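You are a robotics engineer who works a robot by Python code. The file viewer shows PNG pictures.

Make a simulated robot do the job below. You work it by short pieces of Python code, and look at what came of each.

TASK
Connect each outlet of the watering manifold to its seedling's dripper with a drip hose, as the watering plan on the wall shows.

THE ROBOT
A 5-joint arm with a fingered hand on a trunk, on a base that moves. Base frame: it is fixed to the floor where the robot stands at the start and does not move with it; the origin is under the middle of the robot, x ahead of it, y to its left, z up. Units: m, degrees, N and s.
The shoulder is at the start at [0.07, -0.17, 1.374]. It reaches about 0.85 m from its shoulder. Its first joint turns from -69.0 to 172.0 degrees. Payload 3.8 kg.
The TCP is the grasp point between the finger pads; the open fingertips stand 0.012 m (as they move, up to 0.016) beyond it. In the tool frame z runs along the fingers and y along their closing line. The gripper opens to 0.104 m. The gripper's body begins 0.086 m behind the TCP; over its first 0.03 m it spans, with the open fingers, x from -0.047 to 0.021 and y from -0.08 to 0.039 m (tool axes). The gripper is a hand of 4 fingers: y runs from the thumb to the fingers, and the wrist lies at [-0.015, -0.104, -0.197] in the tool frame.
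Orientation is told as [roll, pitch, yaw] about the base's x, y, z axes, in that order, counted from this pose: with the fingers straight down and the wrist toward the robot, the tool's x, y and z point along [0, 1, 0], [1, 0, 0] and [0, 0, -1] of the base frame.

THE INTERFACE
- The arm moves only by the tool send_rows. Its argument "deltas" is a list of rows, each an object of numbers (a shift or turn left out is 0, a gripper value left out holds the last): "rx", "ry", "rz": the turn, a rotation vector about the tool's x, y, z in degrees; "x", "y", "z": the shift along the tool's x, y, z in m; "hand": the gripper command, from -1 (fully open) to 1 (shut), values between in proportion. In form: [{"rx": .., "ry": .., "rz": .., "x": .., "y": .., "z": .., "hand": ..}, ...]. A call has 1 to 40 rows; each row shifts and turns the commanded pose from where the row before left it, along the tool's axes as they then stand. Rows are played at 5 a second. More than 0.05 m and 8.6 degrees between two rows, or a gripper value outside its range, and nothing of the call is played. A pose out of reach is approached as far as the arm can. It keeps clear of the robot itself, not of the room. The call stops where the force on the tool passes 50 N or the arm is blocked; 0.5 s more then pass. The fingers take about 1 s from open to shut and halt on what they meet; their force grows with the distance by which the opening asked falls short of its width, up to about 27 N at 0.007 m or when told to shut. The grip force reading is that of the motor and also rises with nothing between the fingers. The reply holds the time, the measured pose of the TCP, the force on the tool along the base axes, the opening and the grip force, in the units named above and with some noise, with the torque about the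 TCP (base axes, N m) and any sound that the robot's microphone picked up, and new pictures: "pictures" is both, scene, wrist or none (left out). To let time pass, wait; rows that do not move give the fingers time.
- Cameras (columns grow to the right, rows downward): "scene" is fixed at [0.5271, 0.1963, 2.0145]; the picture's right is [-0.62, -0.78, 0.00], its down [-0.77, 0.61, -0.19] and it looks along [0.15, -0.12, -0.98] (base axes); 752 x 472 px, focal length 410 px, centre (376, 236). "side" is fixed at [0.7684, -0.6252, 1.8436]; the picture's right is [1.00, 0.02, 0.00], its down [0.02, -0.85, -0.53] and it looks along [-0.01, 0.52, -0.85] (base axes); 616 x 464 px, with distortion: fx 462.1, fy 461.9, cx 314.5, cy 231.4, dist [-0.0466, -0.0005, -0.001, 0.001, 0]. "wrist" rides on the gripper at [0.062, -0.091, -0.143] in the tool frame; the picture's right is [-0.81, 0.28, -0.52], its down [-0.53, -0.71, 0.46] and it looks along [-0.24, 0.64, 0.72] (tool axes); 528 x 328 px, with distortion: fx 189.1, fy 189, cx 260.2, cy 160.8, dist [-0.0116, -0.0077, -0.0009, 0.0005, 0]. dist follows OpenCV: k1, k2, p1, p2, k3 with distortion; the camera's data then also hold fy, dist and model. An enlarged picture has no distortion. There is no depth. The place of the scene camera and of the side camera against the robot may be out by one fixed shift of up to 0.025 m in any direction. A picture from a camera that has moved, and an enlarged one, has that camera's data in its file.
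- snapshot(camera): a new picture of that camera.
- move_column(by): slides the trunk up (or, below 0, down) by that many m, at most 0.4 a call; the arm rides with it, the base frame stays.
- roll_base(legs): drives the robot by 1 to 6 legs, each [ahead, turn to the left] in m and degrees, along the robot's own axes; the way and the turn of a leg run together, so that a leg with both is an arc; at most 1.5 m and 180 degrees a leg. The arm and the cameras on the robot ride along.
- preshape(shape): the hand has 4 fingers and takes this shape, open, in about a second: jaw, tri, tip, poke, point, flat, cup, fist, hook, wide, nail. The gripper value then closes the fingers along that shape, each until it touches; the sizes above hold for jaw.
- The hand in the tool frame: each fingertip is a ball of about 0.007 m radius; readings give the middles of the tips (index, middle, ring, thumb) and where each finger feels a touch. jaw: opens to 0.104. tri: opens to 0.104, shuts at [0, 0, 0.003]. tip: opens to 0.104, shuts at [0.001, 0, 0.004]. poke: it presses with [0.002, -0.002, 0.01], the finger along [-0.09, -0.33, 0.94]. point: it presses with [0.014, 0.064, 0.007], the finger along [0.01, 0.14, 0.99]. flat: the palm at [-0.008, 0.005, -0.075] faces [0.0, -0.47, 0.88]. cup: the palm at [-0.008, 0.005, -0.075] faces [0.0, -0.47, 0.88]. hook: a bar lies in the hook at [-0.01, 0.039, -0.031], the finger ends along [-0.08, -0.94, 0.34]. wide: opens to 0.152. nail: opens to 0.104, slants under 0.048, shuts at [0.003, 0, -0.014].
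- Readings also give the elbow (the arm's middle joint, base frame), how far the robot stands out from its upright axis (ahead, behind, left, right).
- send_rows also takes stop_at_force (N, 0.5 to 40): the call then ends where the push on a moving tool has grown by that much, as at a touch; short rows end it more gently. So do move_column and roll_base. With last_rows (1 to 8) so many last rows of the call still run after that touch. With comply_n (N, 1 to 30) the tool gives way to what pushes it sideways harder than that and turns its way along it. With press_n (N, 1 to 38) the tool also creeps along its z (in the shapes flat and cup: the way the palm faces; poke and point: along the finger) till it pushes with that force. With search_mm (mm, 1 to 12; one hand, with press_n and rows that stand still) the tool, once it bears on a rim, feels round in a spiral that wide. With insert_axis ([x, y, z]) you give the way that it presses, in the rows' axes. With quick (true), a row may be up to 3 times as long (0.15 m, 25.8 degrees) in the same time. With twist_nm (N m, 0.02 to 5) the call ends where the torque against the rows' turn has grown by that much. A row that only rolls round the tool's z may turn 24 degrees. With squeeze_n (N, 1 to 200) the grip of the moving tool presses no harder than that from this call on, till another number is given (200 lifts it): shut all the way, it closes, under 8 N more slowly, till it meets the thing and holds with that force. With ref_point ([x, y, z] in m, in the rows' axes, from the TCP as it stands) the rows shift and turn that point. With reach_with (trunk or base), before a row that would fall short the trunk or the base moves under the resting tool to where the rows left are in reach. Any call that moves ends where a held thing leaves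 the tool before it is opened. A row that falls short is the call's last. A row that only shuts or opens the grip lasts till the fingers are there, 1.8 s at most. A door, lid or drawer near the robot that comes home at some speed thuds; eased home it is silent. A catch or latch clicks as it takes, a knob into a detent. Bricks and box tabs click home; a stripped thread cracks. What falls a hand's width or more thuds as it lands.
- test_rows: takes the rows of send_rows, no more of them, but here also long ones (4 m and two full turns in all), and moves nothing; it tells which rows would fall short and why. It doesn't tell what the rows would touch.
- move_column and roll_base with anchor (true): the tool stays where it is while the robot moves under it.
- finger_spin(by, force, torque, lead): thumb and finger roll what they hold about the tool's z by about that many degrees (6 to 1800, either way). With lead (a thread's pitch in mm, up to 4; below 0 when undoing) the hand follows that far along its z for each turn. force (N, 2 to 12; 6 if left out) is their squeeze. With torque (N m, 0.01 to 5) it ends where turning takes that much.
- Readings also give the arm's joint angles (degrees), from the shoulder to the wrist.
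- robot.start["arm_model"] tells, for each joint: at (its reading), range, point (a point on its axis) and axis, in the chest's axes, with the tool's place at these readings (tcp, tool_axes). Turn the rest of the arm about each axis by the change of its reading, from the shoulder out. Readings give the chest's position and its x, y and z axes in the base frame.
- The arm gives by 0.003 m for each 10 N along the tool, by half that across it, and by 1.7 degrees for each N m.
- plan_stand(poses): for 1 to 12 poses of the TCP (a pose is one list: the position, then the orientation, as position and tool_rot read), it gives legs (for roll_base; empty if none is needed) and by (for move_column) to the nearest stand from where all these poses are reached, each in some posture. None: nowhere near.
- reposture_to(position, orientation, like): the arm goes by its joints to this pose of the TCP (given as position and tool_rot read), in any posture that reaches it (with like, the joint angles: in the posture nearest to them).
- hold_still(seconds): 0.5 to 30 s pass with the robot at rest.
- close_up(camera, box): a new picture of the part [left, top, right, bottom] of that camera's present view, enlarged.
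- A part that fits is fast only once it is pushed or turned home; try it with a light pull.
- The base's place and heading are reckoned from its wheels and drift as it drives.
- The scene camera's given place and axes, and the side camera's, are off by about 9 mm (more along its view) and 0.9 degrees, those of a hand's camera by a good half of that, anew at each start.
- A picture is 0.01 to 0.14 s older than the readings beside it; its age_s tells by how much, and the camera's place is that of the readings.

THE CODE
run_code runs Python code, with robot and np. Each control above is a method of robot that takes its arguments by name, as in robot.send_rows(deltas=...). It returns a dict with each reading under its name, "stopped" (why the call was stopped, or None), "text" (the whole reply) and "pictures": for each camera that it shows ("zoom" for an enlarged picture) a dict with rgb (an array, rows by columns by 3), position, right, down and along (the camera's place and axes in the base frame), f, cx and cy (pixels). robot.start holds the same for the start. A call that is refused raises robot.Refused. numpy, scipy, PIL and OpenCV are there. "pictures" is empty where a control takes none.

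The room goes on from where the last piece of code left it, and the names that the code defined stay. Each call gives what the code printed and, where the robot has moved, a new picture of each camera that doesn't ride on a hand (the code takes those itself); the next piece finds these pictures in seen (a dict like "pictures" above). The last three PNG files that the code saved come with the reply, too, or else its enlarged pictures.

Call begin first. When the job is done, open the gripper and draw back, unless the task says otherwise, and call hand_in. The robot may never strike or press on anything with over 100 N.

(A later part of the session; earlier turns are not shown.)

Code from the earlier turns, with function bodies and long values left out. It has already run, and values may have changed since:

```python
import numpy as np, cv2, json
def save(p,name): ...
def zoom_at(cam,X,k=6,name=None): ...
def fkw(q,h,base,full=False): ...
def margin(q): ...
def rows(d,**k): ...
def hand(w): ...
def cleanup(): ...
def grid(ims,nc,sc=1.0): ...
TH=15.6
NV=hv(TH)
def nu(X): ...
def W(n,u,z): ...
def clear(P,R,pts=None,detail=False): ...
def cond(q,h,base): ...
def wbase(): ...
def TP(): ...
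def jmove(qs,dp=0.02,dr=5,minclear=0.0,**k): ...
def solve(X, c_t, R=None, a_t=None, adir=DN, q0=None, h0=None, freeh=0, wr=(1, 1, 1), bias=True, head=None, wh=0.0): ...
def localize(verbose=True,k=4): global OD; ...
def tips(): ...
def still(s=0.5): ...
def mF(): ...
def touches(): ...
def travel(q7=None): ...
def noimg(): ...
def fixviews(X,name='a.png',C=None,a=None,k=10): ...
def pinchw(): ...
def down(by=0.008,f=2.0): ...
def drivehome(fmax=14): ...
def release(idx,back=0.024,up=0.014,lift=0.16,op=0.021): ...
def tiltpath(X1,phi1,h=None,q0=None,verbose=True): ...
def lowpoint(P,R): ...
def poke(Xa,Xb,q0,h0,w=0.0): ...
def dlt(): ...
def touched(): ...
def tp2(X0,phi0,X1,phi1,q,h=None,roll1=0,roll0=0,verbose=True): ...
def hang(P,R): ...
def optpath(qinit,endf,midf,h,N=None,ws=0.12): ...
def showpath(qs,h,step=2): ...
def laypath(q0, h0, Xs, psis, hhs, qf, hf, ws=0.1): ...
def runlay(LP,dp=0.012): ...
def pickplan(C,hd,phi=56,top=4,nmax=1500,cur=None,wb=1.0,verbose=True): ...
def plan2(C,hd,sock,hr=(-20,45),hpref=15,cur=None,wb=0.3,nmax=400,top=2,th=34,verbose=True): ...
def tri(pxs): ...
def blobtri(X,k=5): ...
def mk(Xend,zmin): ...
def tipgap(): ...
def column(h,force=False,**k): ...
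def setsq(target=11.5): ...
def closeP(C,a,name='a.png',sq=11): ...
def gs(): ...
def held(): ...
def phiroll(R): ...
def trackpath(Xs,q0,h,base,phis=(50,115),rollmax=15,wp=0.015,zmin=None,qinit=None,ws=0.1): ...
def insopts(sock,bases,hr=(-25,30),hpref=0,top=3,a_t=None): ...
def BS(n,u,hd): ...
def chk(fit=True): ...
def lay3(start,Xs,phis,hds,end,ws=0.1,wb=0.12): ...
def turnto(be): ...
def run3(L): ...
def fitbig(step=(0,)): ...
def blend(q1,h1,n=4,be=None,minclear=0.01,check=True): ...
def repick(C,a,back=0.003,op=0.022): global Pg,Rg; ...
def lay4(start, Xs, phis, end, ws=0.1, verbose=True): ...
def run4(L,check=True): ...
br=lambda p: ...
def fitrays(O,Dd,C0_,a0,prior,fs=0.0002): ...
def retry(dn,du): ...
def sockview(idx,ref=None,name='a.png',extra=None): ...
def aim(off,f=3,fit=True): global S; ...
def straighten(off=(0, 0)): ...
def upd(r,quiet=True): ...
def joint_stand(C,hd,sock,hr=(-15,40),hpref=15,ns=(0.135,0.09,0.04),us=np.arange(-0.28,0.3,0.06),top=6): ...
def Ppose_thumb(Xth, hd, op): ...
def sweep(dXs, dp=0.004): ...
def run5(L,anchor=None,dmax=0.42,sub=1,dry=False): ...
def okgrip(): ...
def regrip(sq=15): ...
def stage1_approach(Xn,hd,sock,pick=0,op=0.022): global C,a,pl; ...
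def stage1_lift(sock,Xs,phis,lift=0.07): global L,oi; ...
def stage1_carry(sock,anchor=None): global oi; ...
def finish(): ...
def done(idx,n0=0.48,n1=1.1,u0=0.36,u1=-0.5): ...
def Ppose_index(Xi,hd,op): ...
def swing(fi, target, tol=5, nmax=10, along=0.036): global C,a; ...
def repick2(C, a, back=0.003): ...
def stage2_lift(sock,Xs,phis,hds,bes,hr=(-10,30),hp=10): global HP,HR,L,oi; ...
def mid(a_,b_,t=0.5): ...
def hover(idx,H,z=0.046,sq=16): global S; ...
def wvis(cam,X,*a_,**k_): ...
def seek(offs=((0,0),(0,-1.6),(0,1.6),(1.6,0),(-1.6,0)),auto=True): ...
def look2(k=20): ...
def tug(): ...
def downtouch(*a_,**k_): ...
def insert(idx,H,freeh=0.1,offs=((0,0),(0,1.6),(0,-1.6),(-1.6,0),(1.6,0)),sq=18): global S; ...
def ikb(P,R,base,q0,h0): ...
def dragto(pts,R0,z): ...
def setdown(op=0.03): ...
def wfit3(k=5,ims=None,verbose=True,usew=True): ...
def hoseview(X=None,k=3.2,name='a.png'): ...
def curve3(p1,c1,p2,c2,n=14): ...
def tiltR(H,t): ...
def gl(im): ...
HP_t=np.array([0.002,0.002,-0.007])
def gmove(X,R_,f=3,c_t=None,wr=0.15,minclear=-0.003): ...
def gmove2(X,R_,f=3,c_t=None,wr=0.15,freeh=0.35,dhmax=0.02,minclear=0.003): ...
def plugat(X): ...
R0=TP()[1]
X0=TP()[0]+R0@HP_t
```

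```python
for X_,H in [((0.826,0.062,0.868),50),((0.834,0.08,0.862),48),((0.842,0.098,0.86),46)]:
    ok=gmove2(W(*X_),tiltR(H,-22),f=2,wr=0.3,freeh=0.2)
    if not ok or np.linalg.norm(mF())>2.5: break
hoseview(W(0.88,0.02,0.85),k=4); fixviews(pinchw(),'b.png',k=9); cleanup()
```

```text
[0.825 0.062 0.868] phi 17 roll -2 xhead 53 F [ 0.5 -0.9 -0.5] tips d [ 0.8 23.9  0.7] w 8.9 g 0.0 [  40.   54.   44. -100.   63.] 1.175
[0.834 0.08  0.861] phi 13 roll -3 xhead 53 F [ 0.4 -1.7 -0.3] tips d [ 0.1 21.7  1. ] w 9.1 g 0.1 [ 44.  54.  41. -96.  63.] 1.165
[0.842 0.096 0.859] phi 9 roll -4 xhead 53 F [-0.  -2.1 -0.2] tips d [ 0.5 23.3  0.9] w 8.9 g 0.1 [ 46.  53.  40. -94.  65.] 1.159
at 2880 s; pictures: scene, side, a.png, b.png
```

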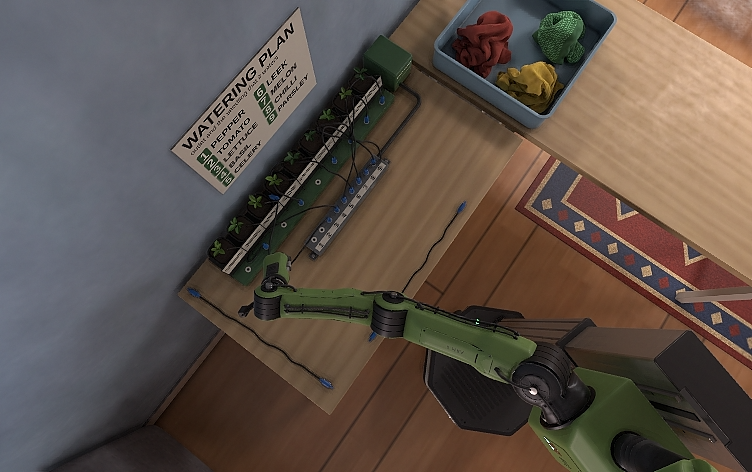

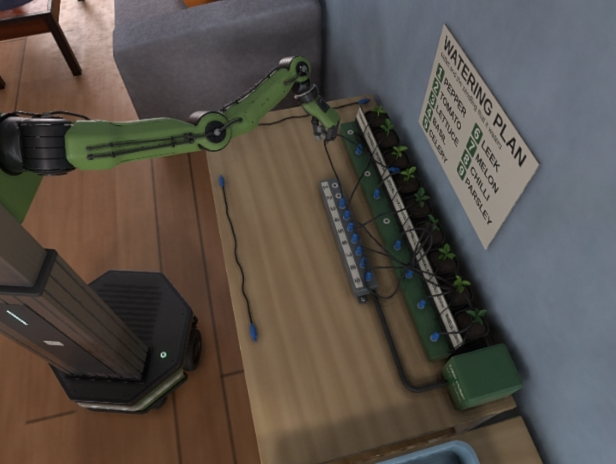

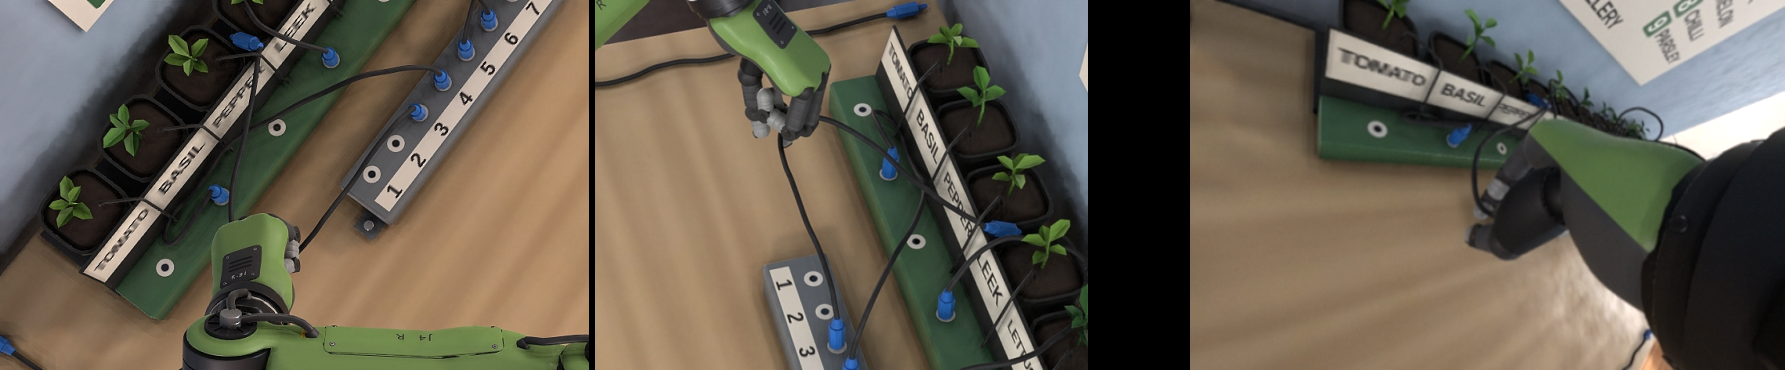

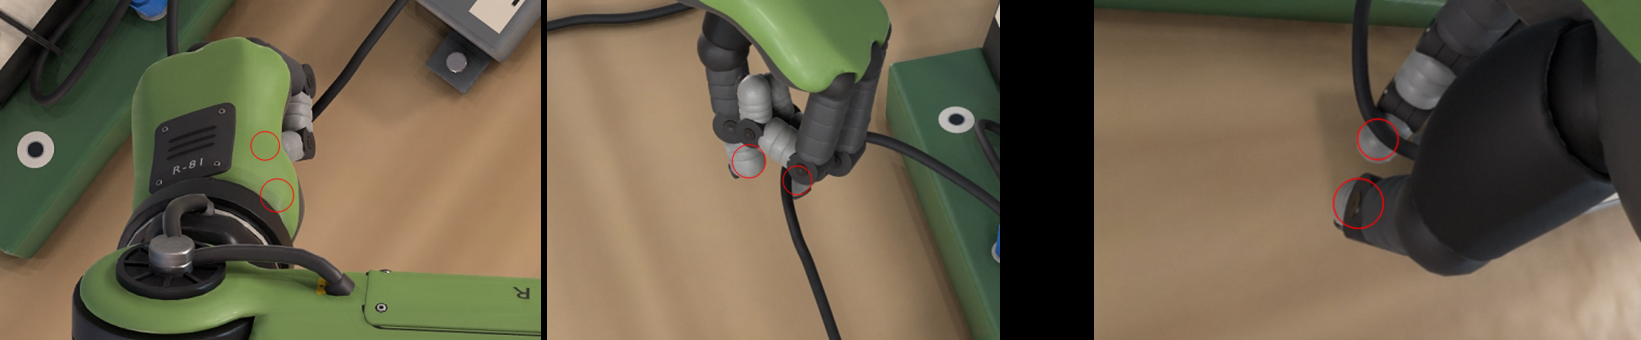

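```python
gmove2(W(0.84,0.088,0.862),tiltR(50,-15),f=4)
rows([{'hand':1.0},{},{}],squeeze_n=5); still(); print(gs())
for X_,H,t in [((0.82,0.065,0.915),50,-18),((0.79,0.03,0.96),52,-24),((0.755,0.0,0.972),55,-30),((0.72,-0.02,0.96),58,-35)]:
    ok=gmove2(W(*X_),tiltR(H,t),f=2,wr=0.2,freeh=0.2)
    if not ok or np.linalg.norm(mF())>2.5: break
hoseview(W(0.87,-0.02,0.87),k=4)
```

```text
[0.839 0.089 0.864] phi 10 roll -2 xhead 53 F [ 0.2 -1.1 -0.1] tips d [ 0.4 23.1  0.5] w 10.1 g 0.0 [ 44.  54.  43. -96.  65.] 1.159
tips d [ 2.4 10.   0.9] w 0.0 g 5.2
[0.819 0.065 0.913] phi 16 roll -1 xhead 51 F [ 0.1 -1.2 -0.3] tips d [ 2.4 10.   0.9] w 0.0 g 5.6 [  42.   57.   52. -109.   61.] 1.161
t 2896.1 P [0.7643 0.2086 0.9345] rot [-24.3, -0.2, -25.4] q [  35.2   57.1   54.5 -112.4   59.3] h 1.2164 base [ 0.0573 -0.0752 86.0091] F [ 1.7 -1.1 -0.6] w 0.0 g 4.9 stop the force on the tool changed by as much as was asked; the commanded pose is now the measured one {}
[0.797 0.039 0.94 ] phi 24 roll 0 xhead 51 F [ 1.9 -1.4 -1.2] tips d [ 2.4 10.   0.9] w 0.0 g 5.3 [  35.   57.   54. -112.   59.] 1.216
at 2897 s; pictures: scene, side, a.png
```

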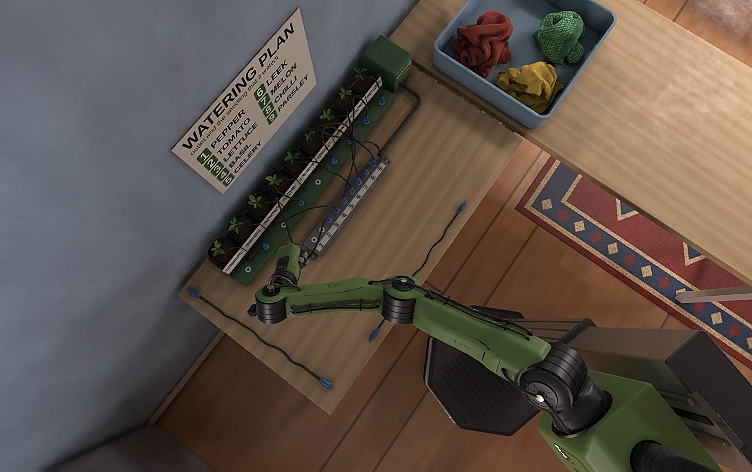

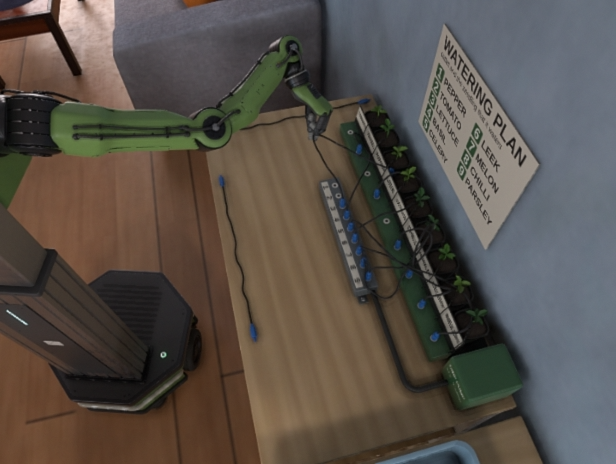

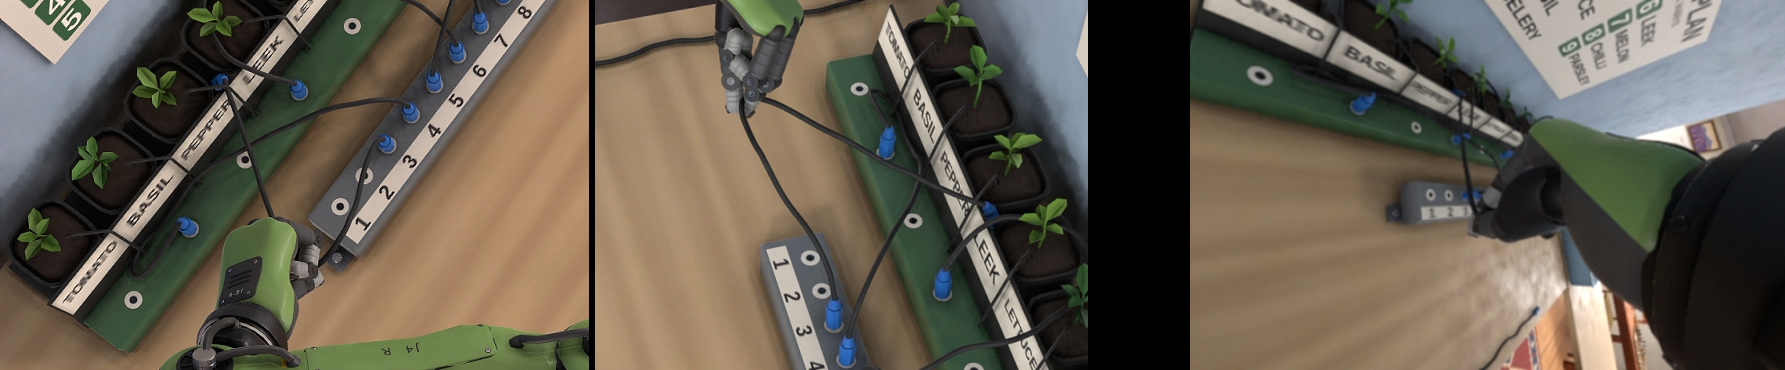

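```python
rows([{'hand':1.0},{}],squeeze_n=7)
for X_,H,t in [((0.825,0.02,0.955),45,-20),((0.845,-0.02,0.995),35,-18),((0.845,-0.07,1.02),30,-18),((0.825,-0.095,1.028),30,-20),((0.805,-0.105,1.026),30,-24),((0.785,-0.11,1.02),32,-28)]:
    ok=gmove2(W(*X_),tiltR(H,t),f=2.5,wr=0.15,freeh=0.25,dhmax=0.012)
    if not ok or np.linalg.norm(mF())>3: break
hoseview(W(0.90,-0.07,0.92),k=4)
```

```text
[0.824 0.02  0.956] phi 19 roll -0 xhead 46 F [0.1 0.1 0.1] tips d [ 0.7 10.2  1.7] w 0.0 g 7.2 [  41.   60.   46. -108.   62.] 1.216
[ 0.846 -0.021  0.996] phi 15 roll -1 xhead 37 F [ 0.2  0.2 -0.5] tips d [ 0.7 10.2  1.7] w 0.0 g 6.8 [  46.   65.   41. -107.   65.] 1.216
[ 0.845 -0.07   1.018] phi 16 roll 0 xhead 31 F [-0.  -0.2 -0.8] tips d [ 0.7 10.2  1.7] w 0.0 g 7.7 [  47.   69.   38. -109.   64.] 1.218
[ 0.826 -0.094  1.025] phi 22 roll -0 xhead 29 F [ 0.4  0.1 -1.7] tips d [ 0.7 10.2  1.7] w 0.0 g 7.4 [  45.   71.   37. -114.   61.] 1.221
t 2917.8 P [0.803  0.0709 1.0197] rot [-29.9, 3.0, -49.9] q [  44.3   68.9   30.2 -113.6   58.7] h 1.2548 base [ 0.0569 -0.0746 86.0148] F [ 1.4  0.8 -0.8] w 0.0 g 7.0 stop the force on the tool changed by as much as was asked; the commanded pose is now the measured one {}
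[ 0.805 -0.106  1.025] phi 30 roll -3 xhead 29 F [ 0.4  0.2 -2.4] tips d [ 0.7 10.2  1.7] w 0.0 g 7.1 [  44.   69.   30. -114.   59.] 1.255
t 2920.9 P [0.7962 0.0703 1.0171] rot [-32.2, 2.9, -50.0] q [  43.    68.    29.3 -113.8   58.5] h 1.2651 base [ 0.0591 -0.0758 86.0148] F [ 1.   0.3 -2.6] w 0.0 g 7.2 stop the force on the tool changed by as much as was asked; the commanded pose is now the measured one {}
[ 0.798 -0.105  1.022] phi 32 roll -3 xhead 29 F [ 0.8  0.2 -2.5] tips d [ 0.7 10.2  1.7] w 0.0 g 6.9 [  43.   68.   29. -114.   58.] 1.265
at 2921 s; pictures: scene, side, a.png
```

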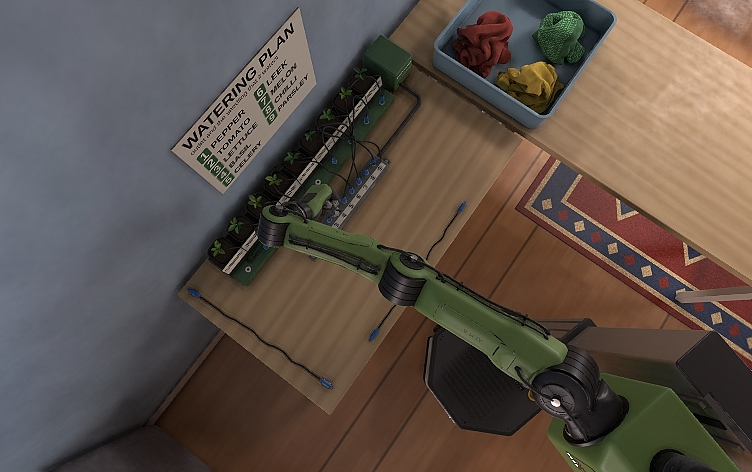

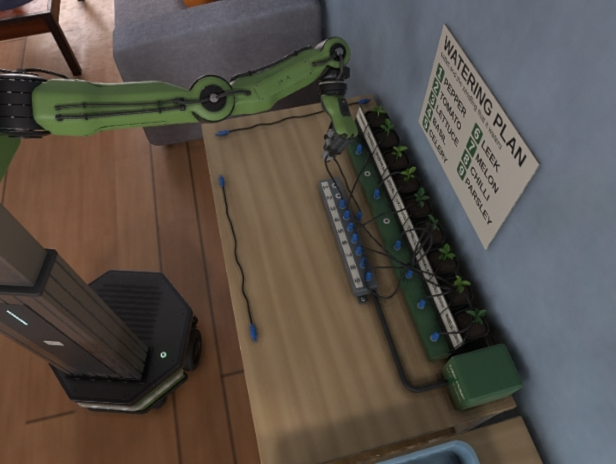

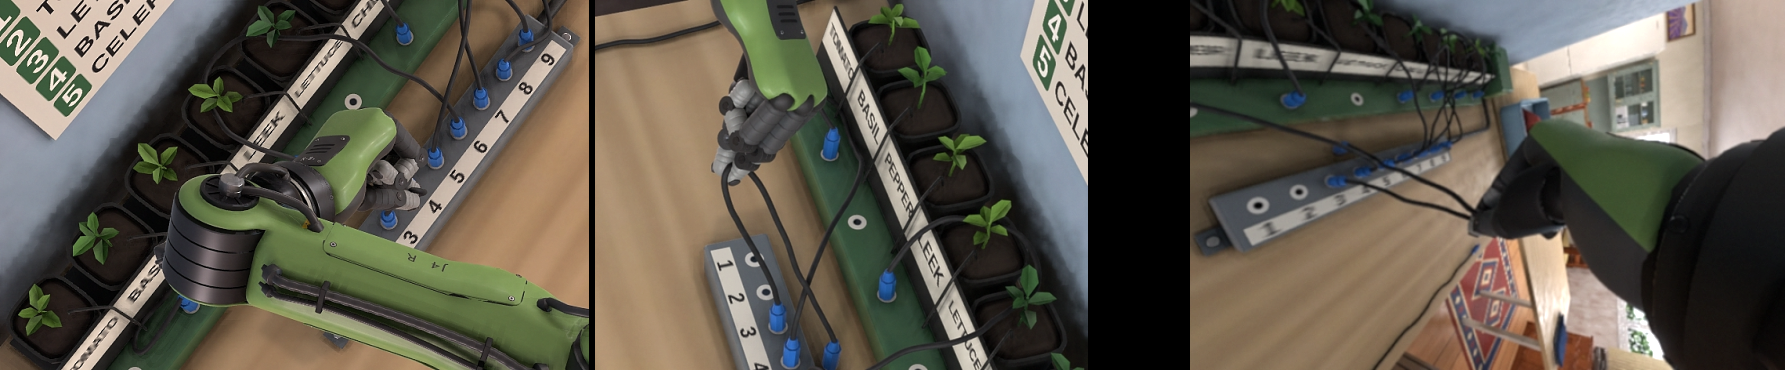

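```python
for X_,H,t in [((0.80,-0.08,1.005),35,-28),((0.795,-0.03,0.99),42,-26),((0.79,0.02,0.955),50,-26),((0.785,0.055,0.905),55,-26),((0.775,0.065,0.86),60,-28)]:
    ok=gmove2(W(*X_),tiltR(H,t),f=3,wr=0.15,freeh=0.25,dhmax=0.012)
    if not ok or np.linalg.norm(mF())>3.2: break
hoseview(W(0.86,-0.04,0.85),k=5)
```

```text
[ 0.799 -0.082  1.005] phi 32 roll 1 xhead 32 F [-0.5  0.1 -0.3] tips d [ 0.7 10.2  1.7] w 0.0 g 6.9 [  38.   65.   36. -114.   60.] 1.265
[ 0.794 -0.029  0.99 ] phi 31 roll 1 xhead 39 F [ 0.1 -0.1  0. ] tips d [ 0.7 10.2  1.7] w 0.0 g 7.2 [  35.   61.   44. -114.   60.] 1.268
[0.79  0.018 0.956] phi 28 roll 1 xhead 49 F [ 0.1 -0.2  0.2] tips d [ 0.7 10.2  1.7] w 0.0 g 6.9 [  32.   56.   50. -110.   62.] 1.272
[0.785 0.056 0.908] phi 25 roll -1 xhead 56 F [-0.3 -0.4  0. ] tips d [ 0.7 10.2  1.7] w 0.0 g 7.2 [  31.   51.   50. -103.   63.] 1.27
[0.774 0.065 0.862] phi 25 roll -2 xhead 62 F [ 0.1 -0.4 -0.3] tips d [ 0.7 10.2  1.7] w 0.0 g 7.0 [ 28.  48.  49. -97.  62.] 1.266
at 2940 s; pictures: scene, side, a.png
```

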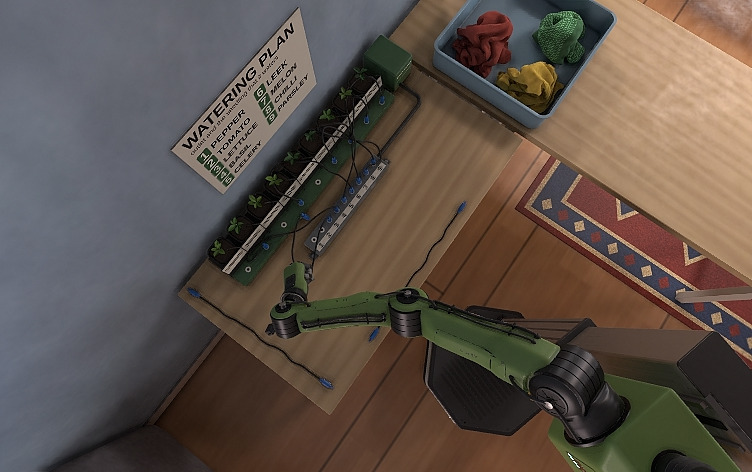

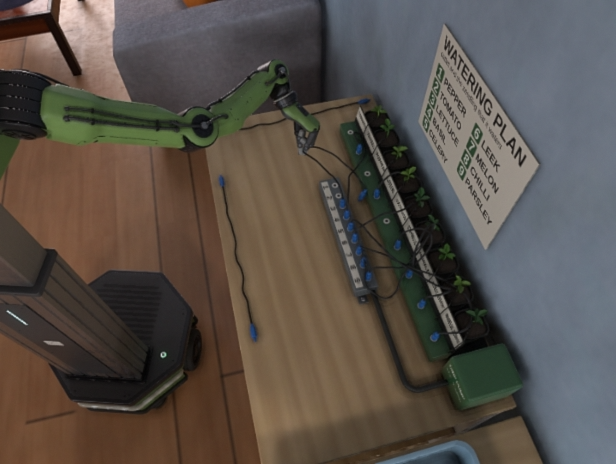

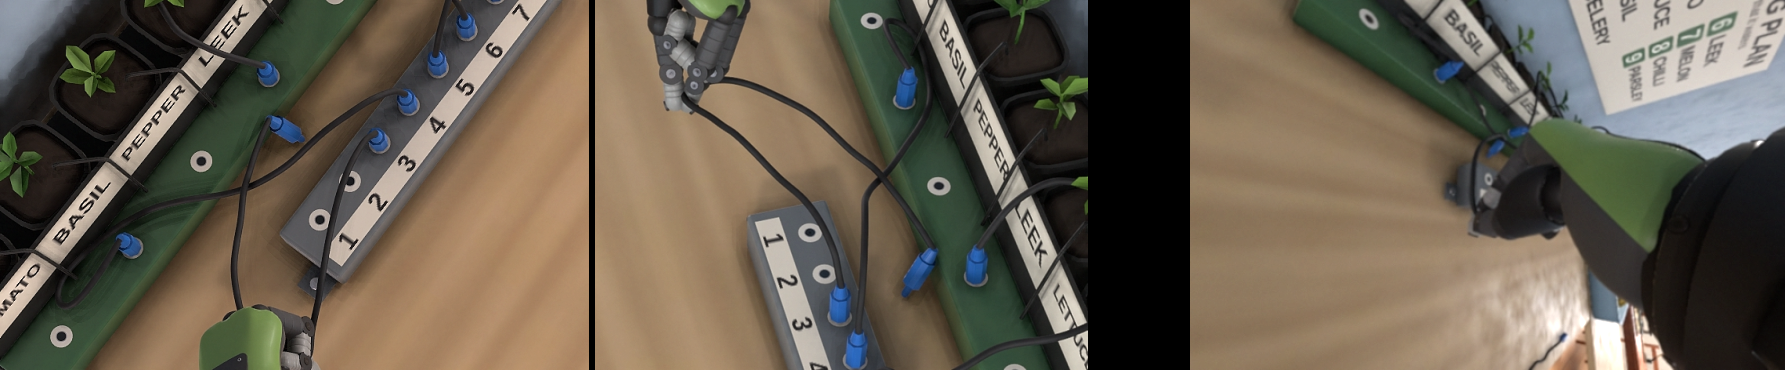

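```python
rows([{'hand':hand(0.008)},{},{}],squeeze_n=200); still()
for X_,H in [((0.79,0.075,0.855),55),((0.81,0.09,0.85),52),((0.828,0.105,0.845),50),((0.84,0.122,0.845),50),((0.845,0.14,0.845),52)]:
    ok=gmove2(W(*X_),tiltR(H,-20),f=2.5,wr=0.2,freeh=0.25,dhmax=0.012)
    if not ok or np.linalg.norm(mF())>3.5: break
hoseview(W(0.87,0.02,0.83),k=5)
```

```text
[0.79  0.076 0.851] phi 18 roll -1 xhead 56 F [ 0.2 -0.5 -0.2] tips d [ 1.2 23.4  0.7] w 7.9 g 0.1 [ 31.  48.  44. -93.  69.] 1.26
[0.81  0.091 0.85 ] phi 14 roll -2 xhead 55 F [ 0.1 -1.7  0. ] tips d [ 1.  22.7  0.8] w 7.7 g 0.1 [ 37.  48.  39. -89.  69.] 1.239
[0.83  0.104 0.85 ] phi 10 roll -4 xhead 55 F [ 0.1 -5.3 -0.3] tips d [ 1.  21.6  1.5] w 8.1 g 0.1 [ 43.  50.  36. -88.  67.] 1.208
at 2960 s; pictures: scene, side, a.png
```

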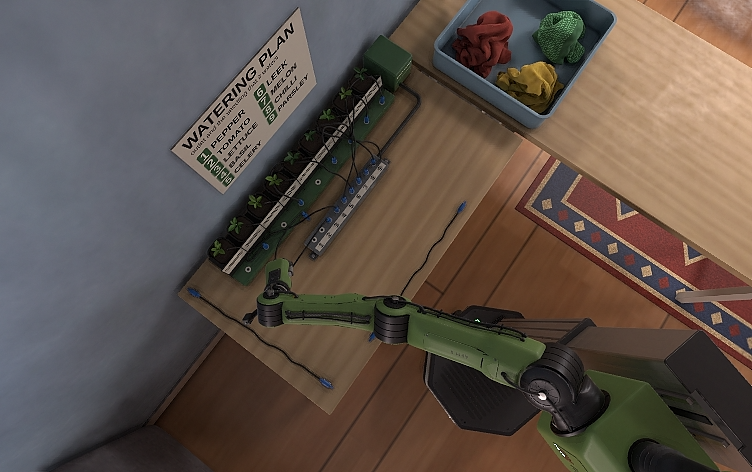

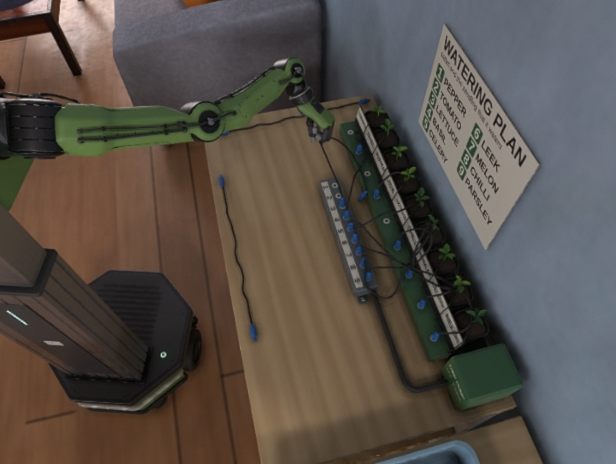

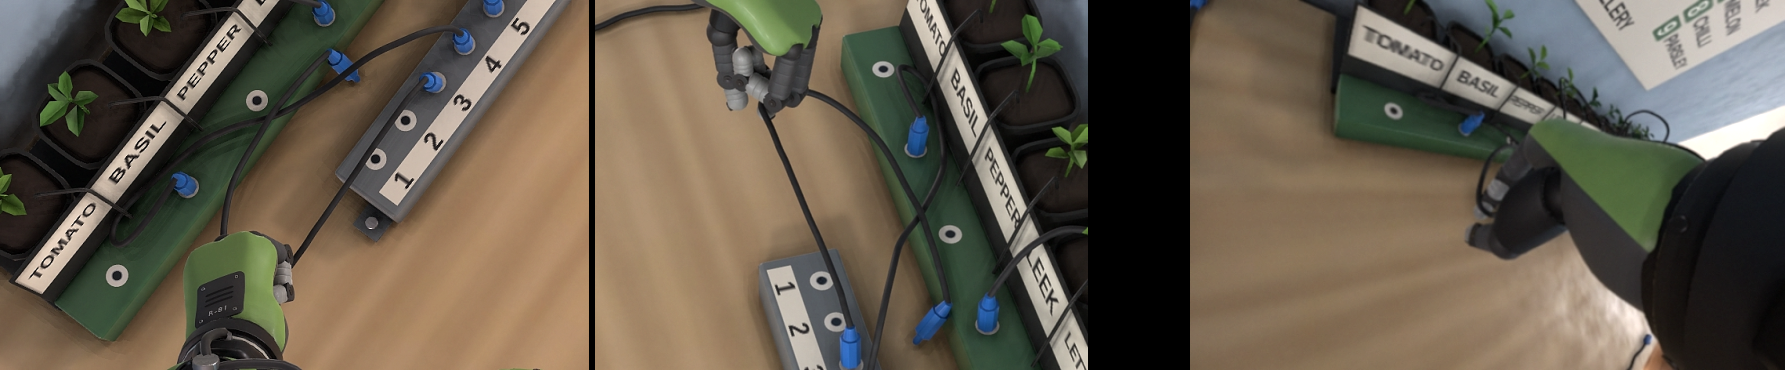

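```python
gmove2(W(0.805,0.075,0.84),tiltR(55,-20),f=8,wr=0.2,freeh=0.25)
gmove2(W(0.795,0.06,0.81),tiltR(55,-20),f=3,wr=0.2,freeh=0.25)
rows([{'hand':hand(0.05)},{},{}],squeeze_n=200); still()
gmove2(W(0.805,0.05,0.83),tiltR(55,-20),f=3,wr=0.2,freeh=0.25)
upd(robot.move_column(by=0.12,stop_at_force=2)); still(1); print(nu(mF()).round(1))
hoseview(W(0.86,0.0,0.83),k=4.5)
```

```text
[0.803 0.077 0.841] phi 18 roll -1 xhead 56 F [ 0.  -0.3 -0.4] tips d [ 1.  21.6  1.5] w 10.0 g 0.1 [ 34.  50.  46. -96.  65.] 1.205
[0.797 0.058 0.81 ] phi 20 roll 0 xhead 55 F [-0.2 -0.5  0.1] tips d [ 0.2 20.3  1.4] w 6.6 g 0.0 [ 31.  49.  44. -94.  68.] 1.205
[0.804 0.052 0.829] phi 21 roll 0 xhead 55 F [ 0.3 -0.1  0. ] tips d [ 0.2 65.1  1.2] w 48.5 g 0.0 [ 32.  51.  45. -96.  66.] 1.205
[ 0.1 -0.9 -1. ]
at 2982 s; pictures: scene, side, a.png
```

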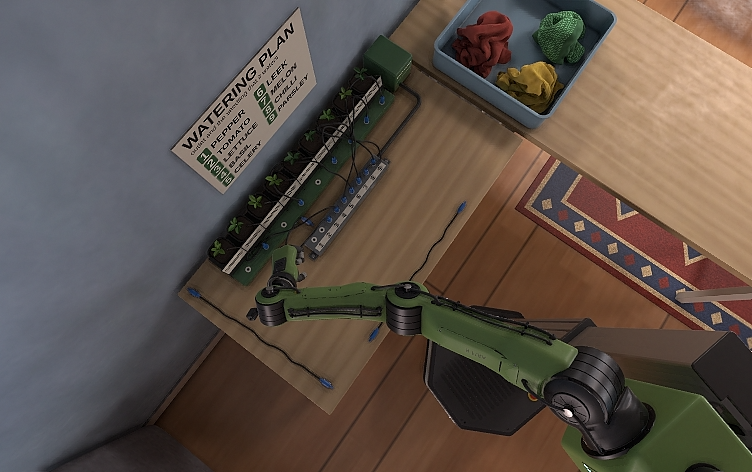

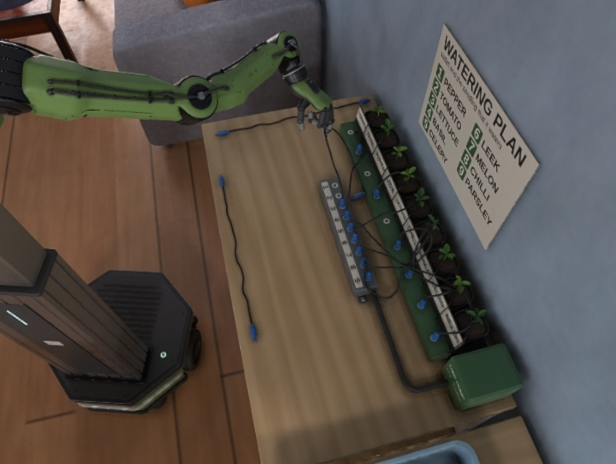

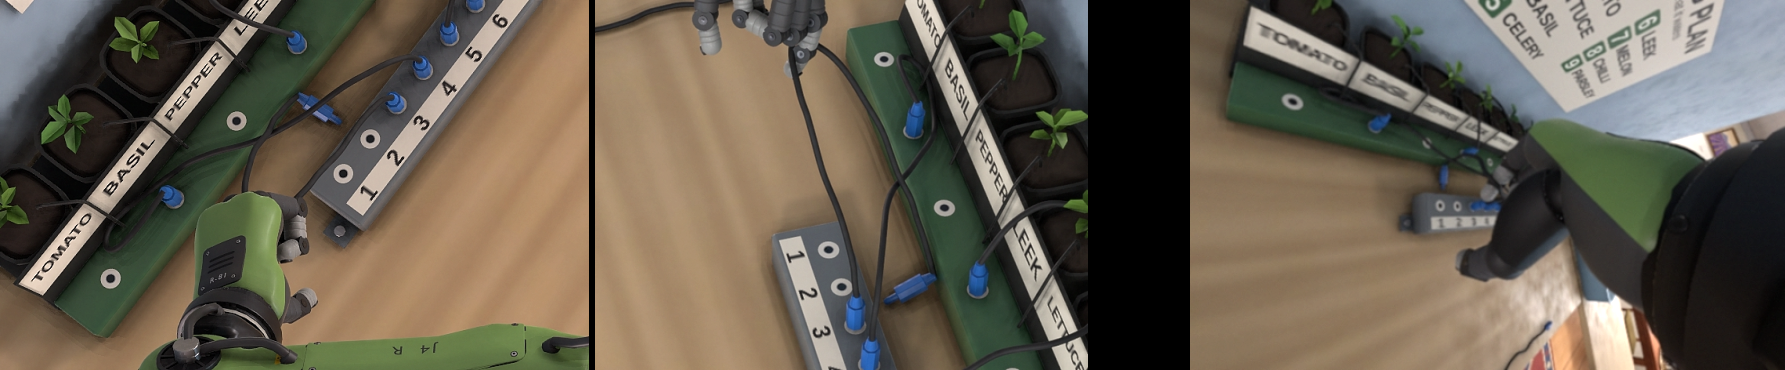

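```python
upd(robot.move_column(by=-0.09,stop_at_force=3)); still()
rows([{'hand':hand(0.095)},{},{}],squeeze_n=200); still(); print(gs(),nu(mF()).round(1))
P,R=TP(); print('index',nu(P+R@tips()[0]).round(3))
hoseview(W(0.84,0.02,0.84),k=6)
```

```text
tips d [  0.  108.3   0. ] w 92.9 g 0.0 [-0.4  0.1 -0.3]
index [0.842 0.018 0.852]
at 2990 s; pictures: scene, side, a.png
```

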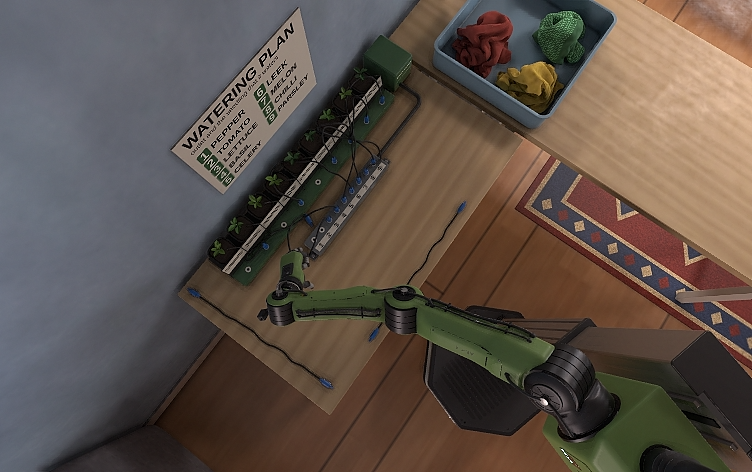

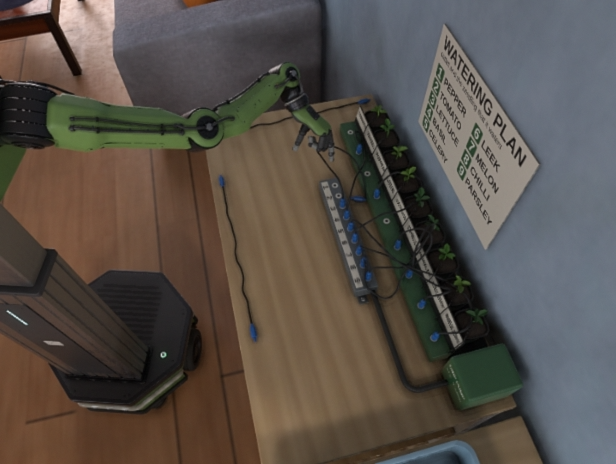

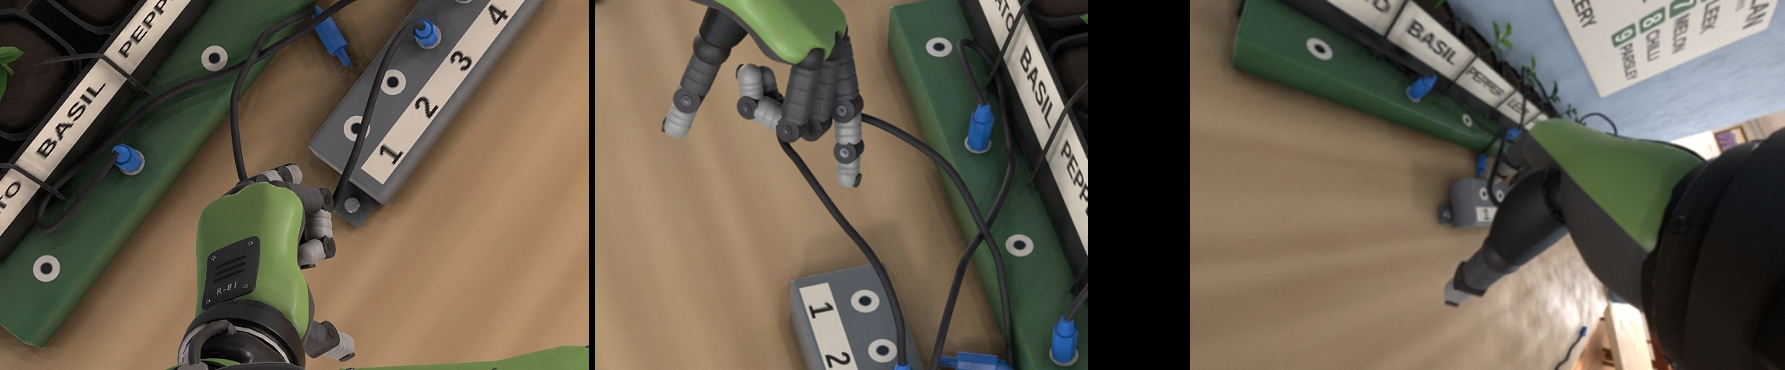

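```python
upd(robot.move_column(by=0.2,stop_at_force=2)); still(1); print(nu(mF()).round(1))
rows([{'hand':hand(0.022)},{},{}],squeeze_n=200); travel(); still(1)
X=W(0.87,-0.01,0.83); p1=zoom_at('scene',X,5.5); p2=zoom_at('side',X,5.5)
save(grid([gl(p1['rgb']*0.8),gl(p2['rgb']*0.8)],2),'a.png'); cleanup()
```

```text
[-0.1  0.  -0.1]
at 3012 s; pictures: scene, side, a.png
```

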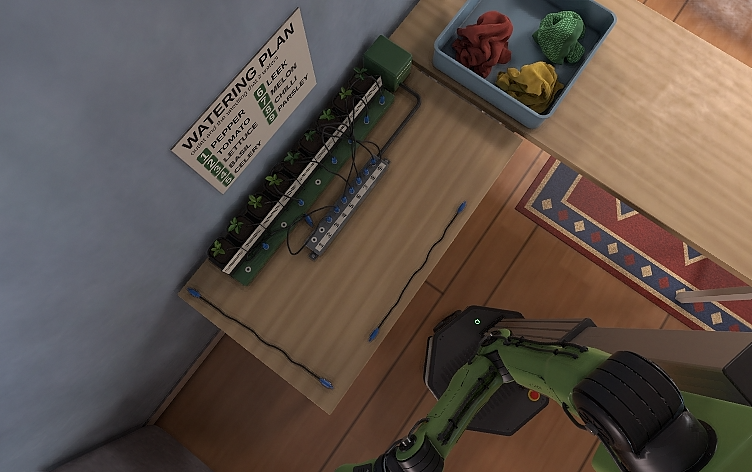

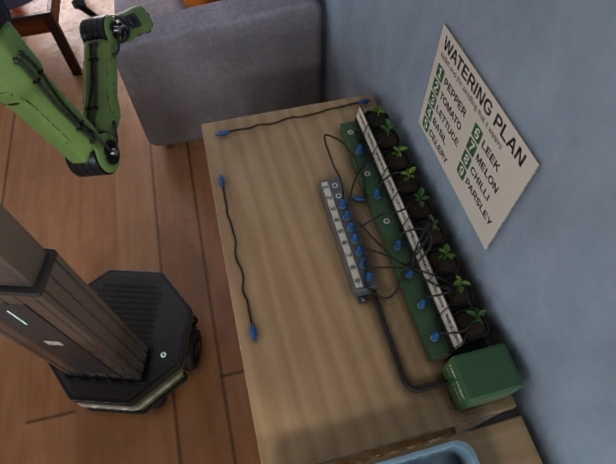

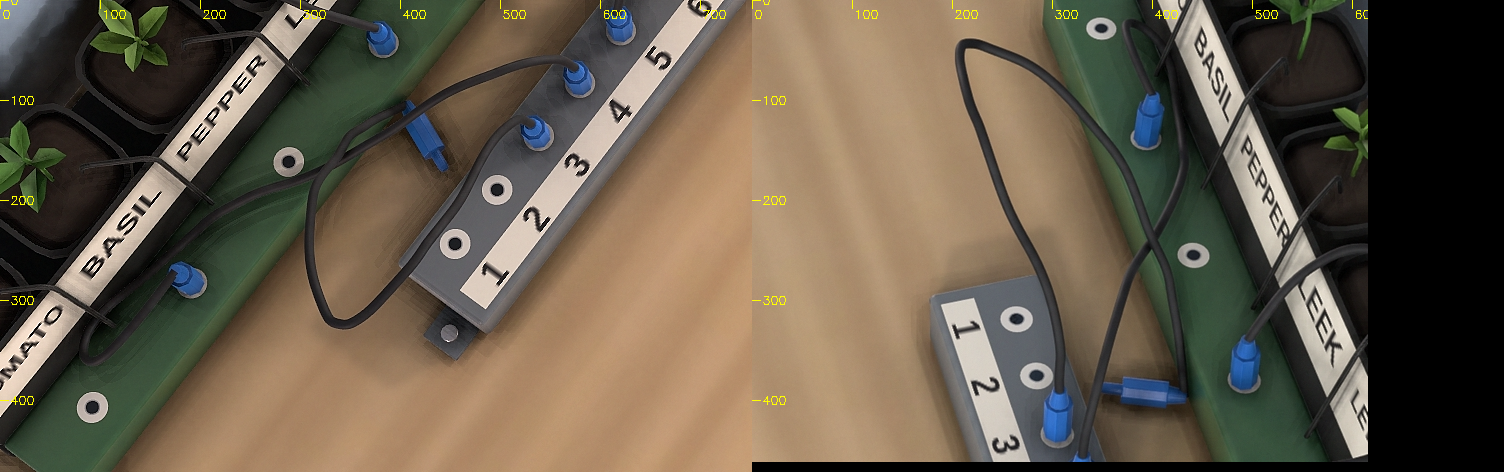

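```python
HH=curve3(p1,[(340,325),(322,310),(311,270),(309,225),(317,185),(335,152),(360,129),(385,114),(405,103)],p2,[(x-752,y) for x,y in [(968,43),(1000,52),(1050,80),(1095,125),(1128,175),(1152,230),(1168,280),(1177,335),(1183,390)]],n=14)
print('G'); GG=curve3(p1,[(575,64),(545,62),(490,73),(440,100),(400,128),(360,154),(320,172),(270,190),(220,215),(180,243)],p2,[(x-752,y) for x,y in [(1085,455),(1098,380),(1118,305),(1140,262),(1162,225),(1180,185),(1183,140),(1178,90)]],n=10)
noimg()
```

```text
0 0 [0.832 0.041 0.927] miss 0.3
1 22 [0.844 0.04  0.92 ] miss 0.0
2 44 [0.854 0.035 0.916] miss 0.1
3 66 [0.863 0.028 0.913] miss 0.1
4 89 [0.872 0.02  0.908] miss 0.1
5 116 [0.881 0.011 0.9  ] miss 0.0
6 145 [0.89  0.002 0.89 ] miss 0.1
7 178 [ 0.899 -0.009  0.877] miss 0.0
8 217 [ 0.907 -0.021  0.859] miss 0.0
9 276 [ 0.918 -0.035  0.824] miss 0.2
10 298 [ 0.919 -0.046  0.819] miss 0.0
11 332 [ 0.92  -0.059  0.803] miss 0.1
12 364 [ 0.919 -0.071  0.789] miss 0.0
13 398 [ 0.919 -0.084  0.773] miss 0.0
G
0 0 [ 0.842 -0.15   0.831] miss 0.6
1 91 [ 0.854 -0.128  0.87 ] miss 0.1
2 147 [ 0.866 -0.106  0.879] miss 0.1
3 175 [ 0.879 -0.083  0.867] miss 0.1
4 193 [ 0.892 -0.061  0.848] miss 0.1
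5 214 [ 0.906 -0.038  0.83 ] miss 0.1
6 245 [ 0.922 -0.016  0.82 ] miss 0.0
7 279 [0.939 0.006 0.813] miss 0.1
8 312 [0.952 0.03  0.807] miss 0.0
9 346 [0.961 0.055 0.804] miss 0.0
at 3012 s; pictures: z.png
```

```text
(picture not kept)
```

```python
Xh=(HH[6]*0.3+HH[7]*0.7); b=wbase(); res_=[]
for t in (-25,-15,-5,5):
  for H in (85,100,115,127):
    Rr=tiltR(H,t); Pr=Xh-Rr@HP_t
    for be in (55,63,71,79,87):
        q,h,e=ikb(Pr,Rr,(b[0],b[1],TH+be),np.array([20,50,50,-70,50.]),1.25); P1,R1,pts,_=fkw(q,h,(b[0],b[1],TH+be),True)
        if e<2 and margin(q)>5: print(t,H,be,q.round(),round(h,3),round(e,2),round(clear(P1,R1,pts),3),round(cond(q,h,(b[0],b[1],TH+be)),2))
noimg()
```

```text
-25 85 71 [ 38.  56.  27. -63.  32.] 1.248 0.0 0.043 0.19
-25 100 63 [ 38.  48.  33. -55.  19.] 1.278 0.0 0.044 0.17
-25 100 71 [ 42.  52.   7. -36.  20.] 1.319 0.0 0.044 0.04
-25 115 55 [ 47.  38.  20. -37.  -0.] 1.315 0.0 0.046 0.07
-15 85 63 [ 45.  48.  26. -57.  32.] 1.272 0.0 0.043 0.13
-15 100 55 [ 52.  39.  17. -43.  14.] 1.295 0.0 0.044 0.06
-5 85 55 [ 54.  40.  15. -45.  30.] 1.291 0.0 0.043 0.04
5 127 71 [-59. 100.  32.  42. 132.] 1.144 0.0 0.034 0.19
5 127 79 [-58.  91.  22.  47. 129.] 1.159 0.0 0.034 0.18
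at 3012 s; pictures: z.png
```

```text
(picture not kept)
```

```python
Xh=(HH[4]*0.5+HH[5]*0.5); HP_t=np.array([0.002,0.0,-0.009])
turnto(62); b=wbase(); Rr=tiltR(92,-17); Pr=Xh-Rr@HP_t
q,h,e=ikb(Pr,Rr,b,np.array([42,48,28,-55,26.]),1.3); print(q.round(),h,e,cond(q,h,b))
rows([{'hand':hand(0.04)},{}],squeeze_n=200); column(1.47)
jmove([q],dp=0.03,dr=7,minclear=0.04); column(h+0.09); still(); localize()
q,h,P,R=solve(Pr,np.zeros(3),R=Rr,q0=q,h0=h,freeh=0.1); jmove([q],dp=0.008,dr=3); still()
upd(robot.move_column(by=float(Pr[2]-TP()[0][2]),stop_at_force=2)); still(); print((nu(TP()[0]-Pr)*1000).round(1),mF()); touches()
fixviews(Xh,'a.png',k=7); cleanup()
```

```text
[ 39.  44.  31. -55.  30.] 1.3230278782732448 9.107058102111962e-05 0.1551367507974319
loc 2 of 2 shift [ 0.0019 -0.0025  0.0809] rms 0.29 pose fix [ 0.0007 -0.001  -0.9963] [-0.0013 -0.0234 -0.0007] OD [0.0004 0.0058 2.4586]
[0.2 0.4 0.2] [-0.31 -0.4   0.22]
at 3030 s; pictures: scene, side, a.png
```

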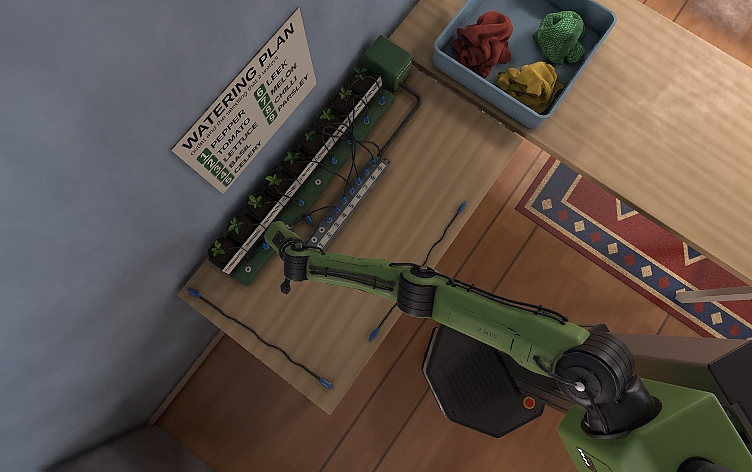

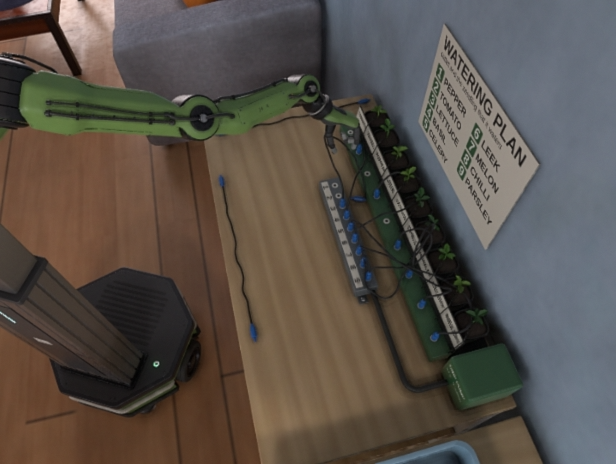

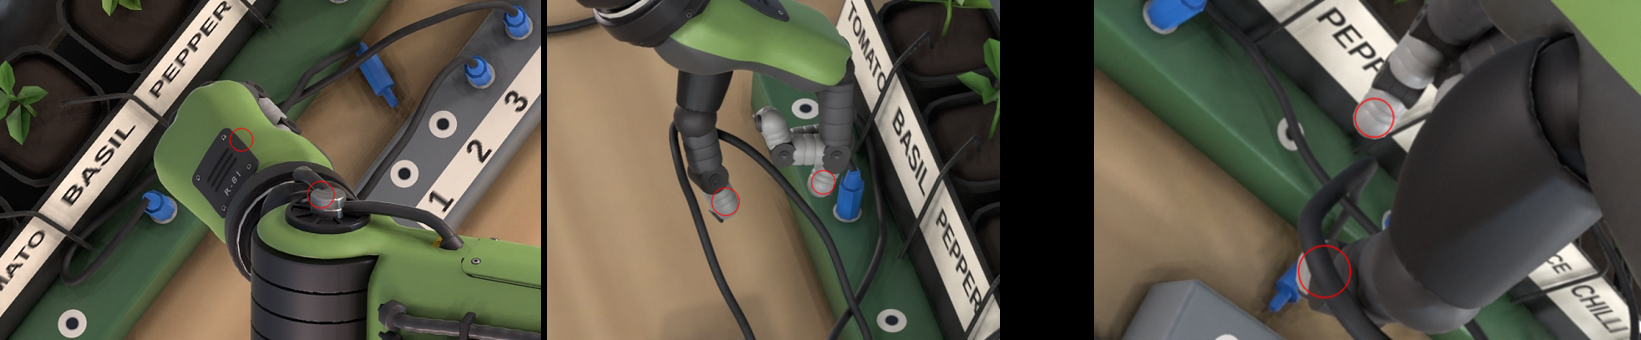

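```python
rows([{'hand':hand(0.02)},{'hand':1.0},{},{}],squeeze_n=6); still(); print(gs()); touches()
r=upd(robot.move_column(by=0.09,stop_at_force=2)); still(); print(nu(mF()).round(1),nu(pinchw()).round(3))
hoseview(W(0.87,-0.01,0.89),k=4.5)
```

```text
tips d [ 1.  14.5  0.4] w 0.0 g 6.4
[-0.2 -0.6 -1.2] [0.877 0.01  0.982]
at 3039 s; pictures: scene, side, a.png
```

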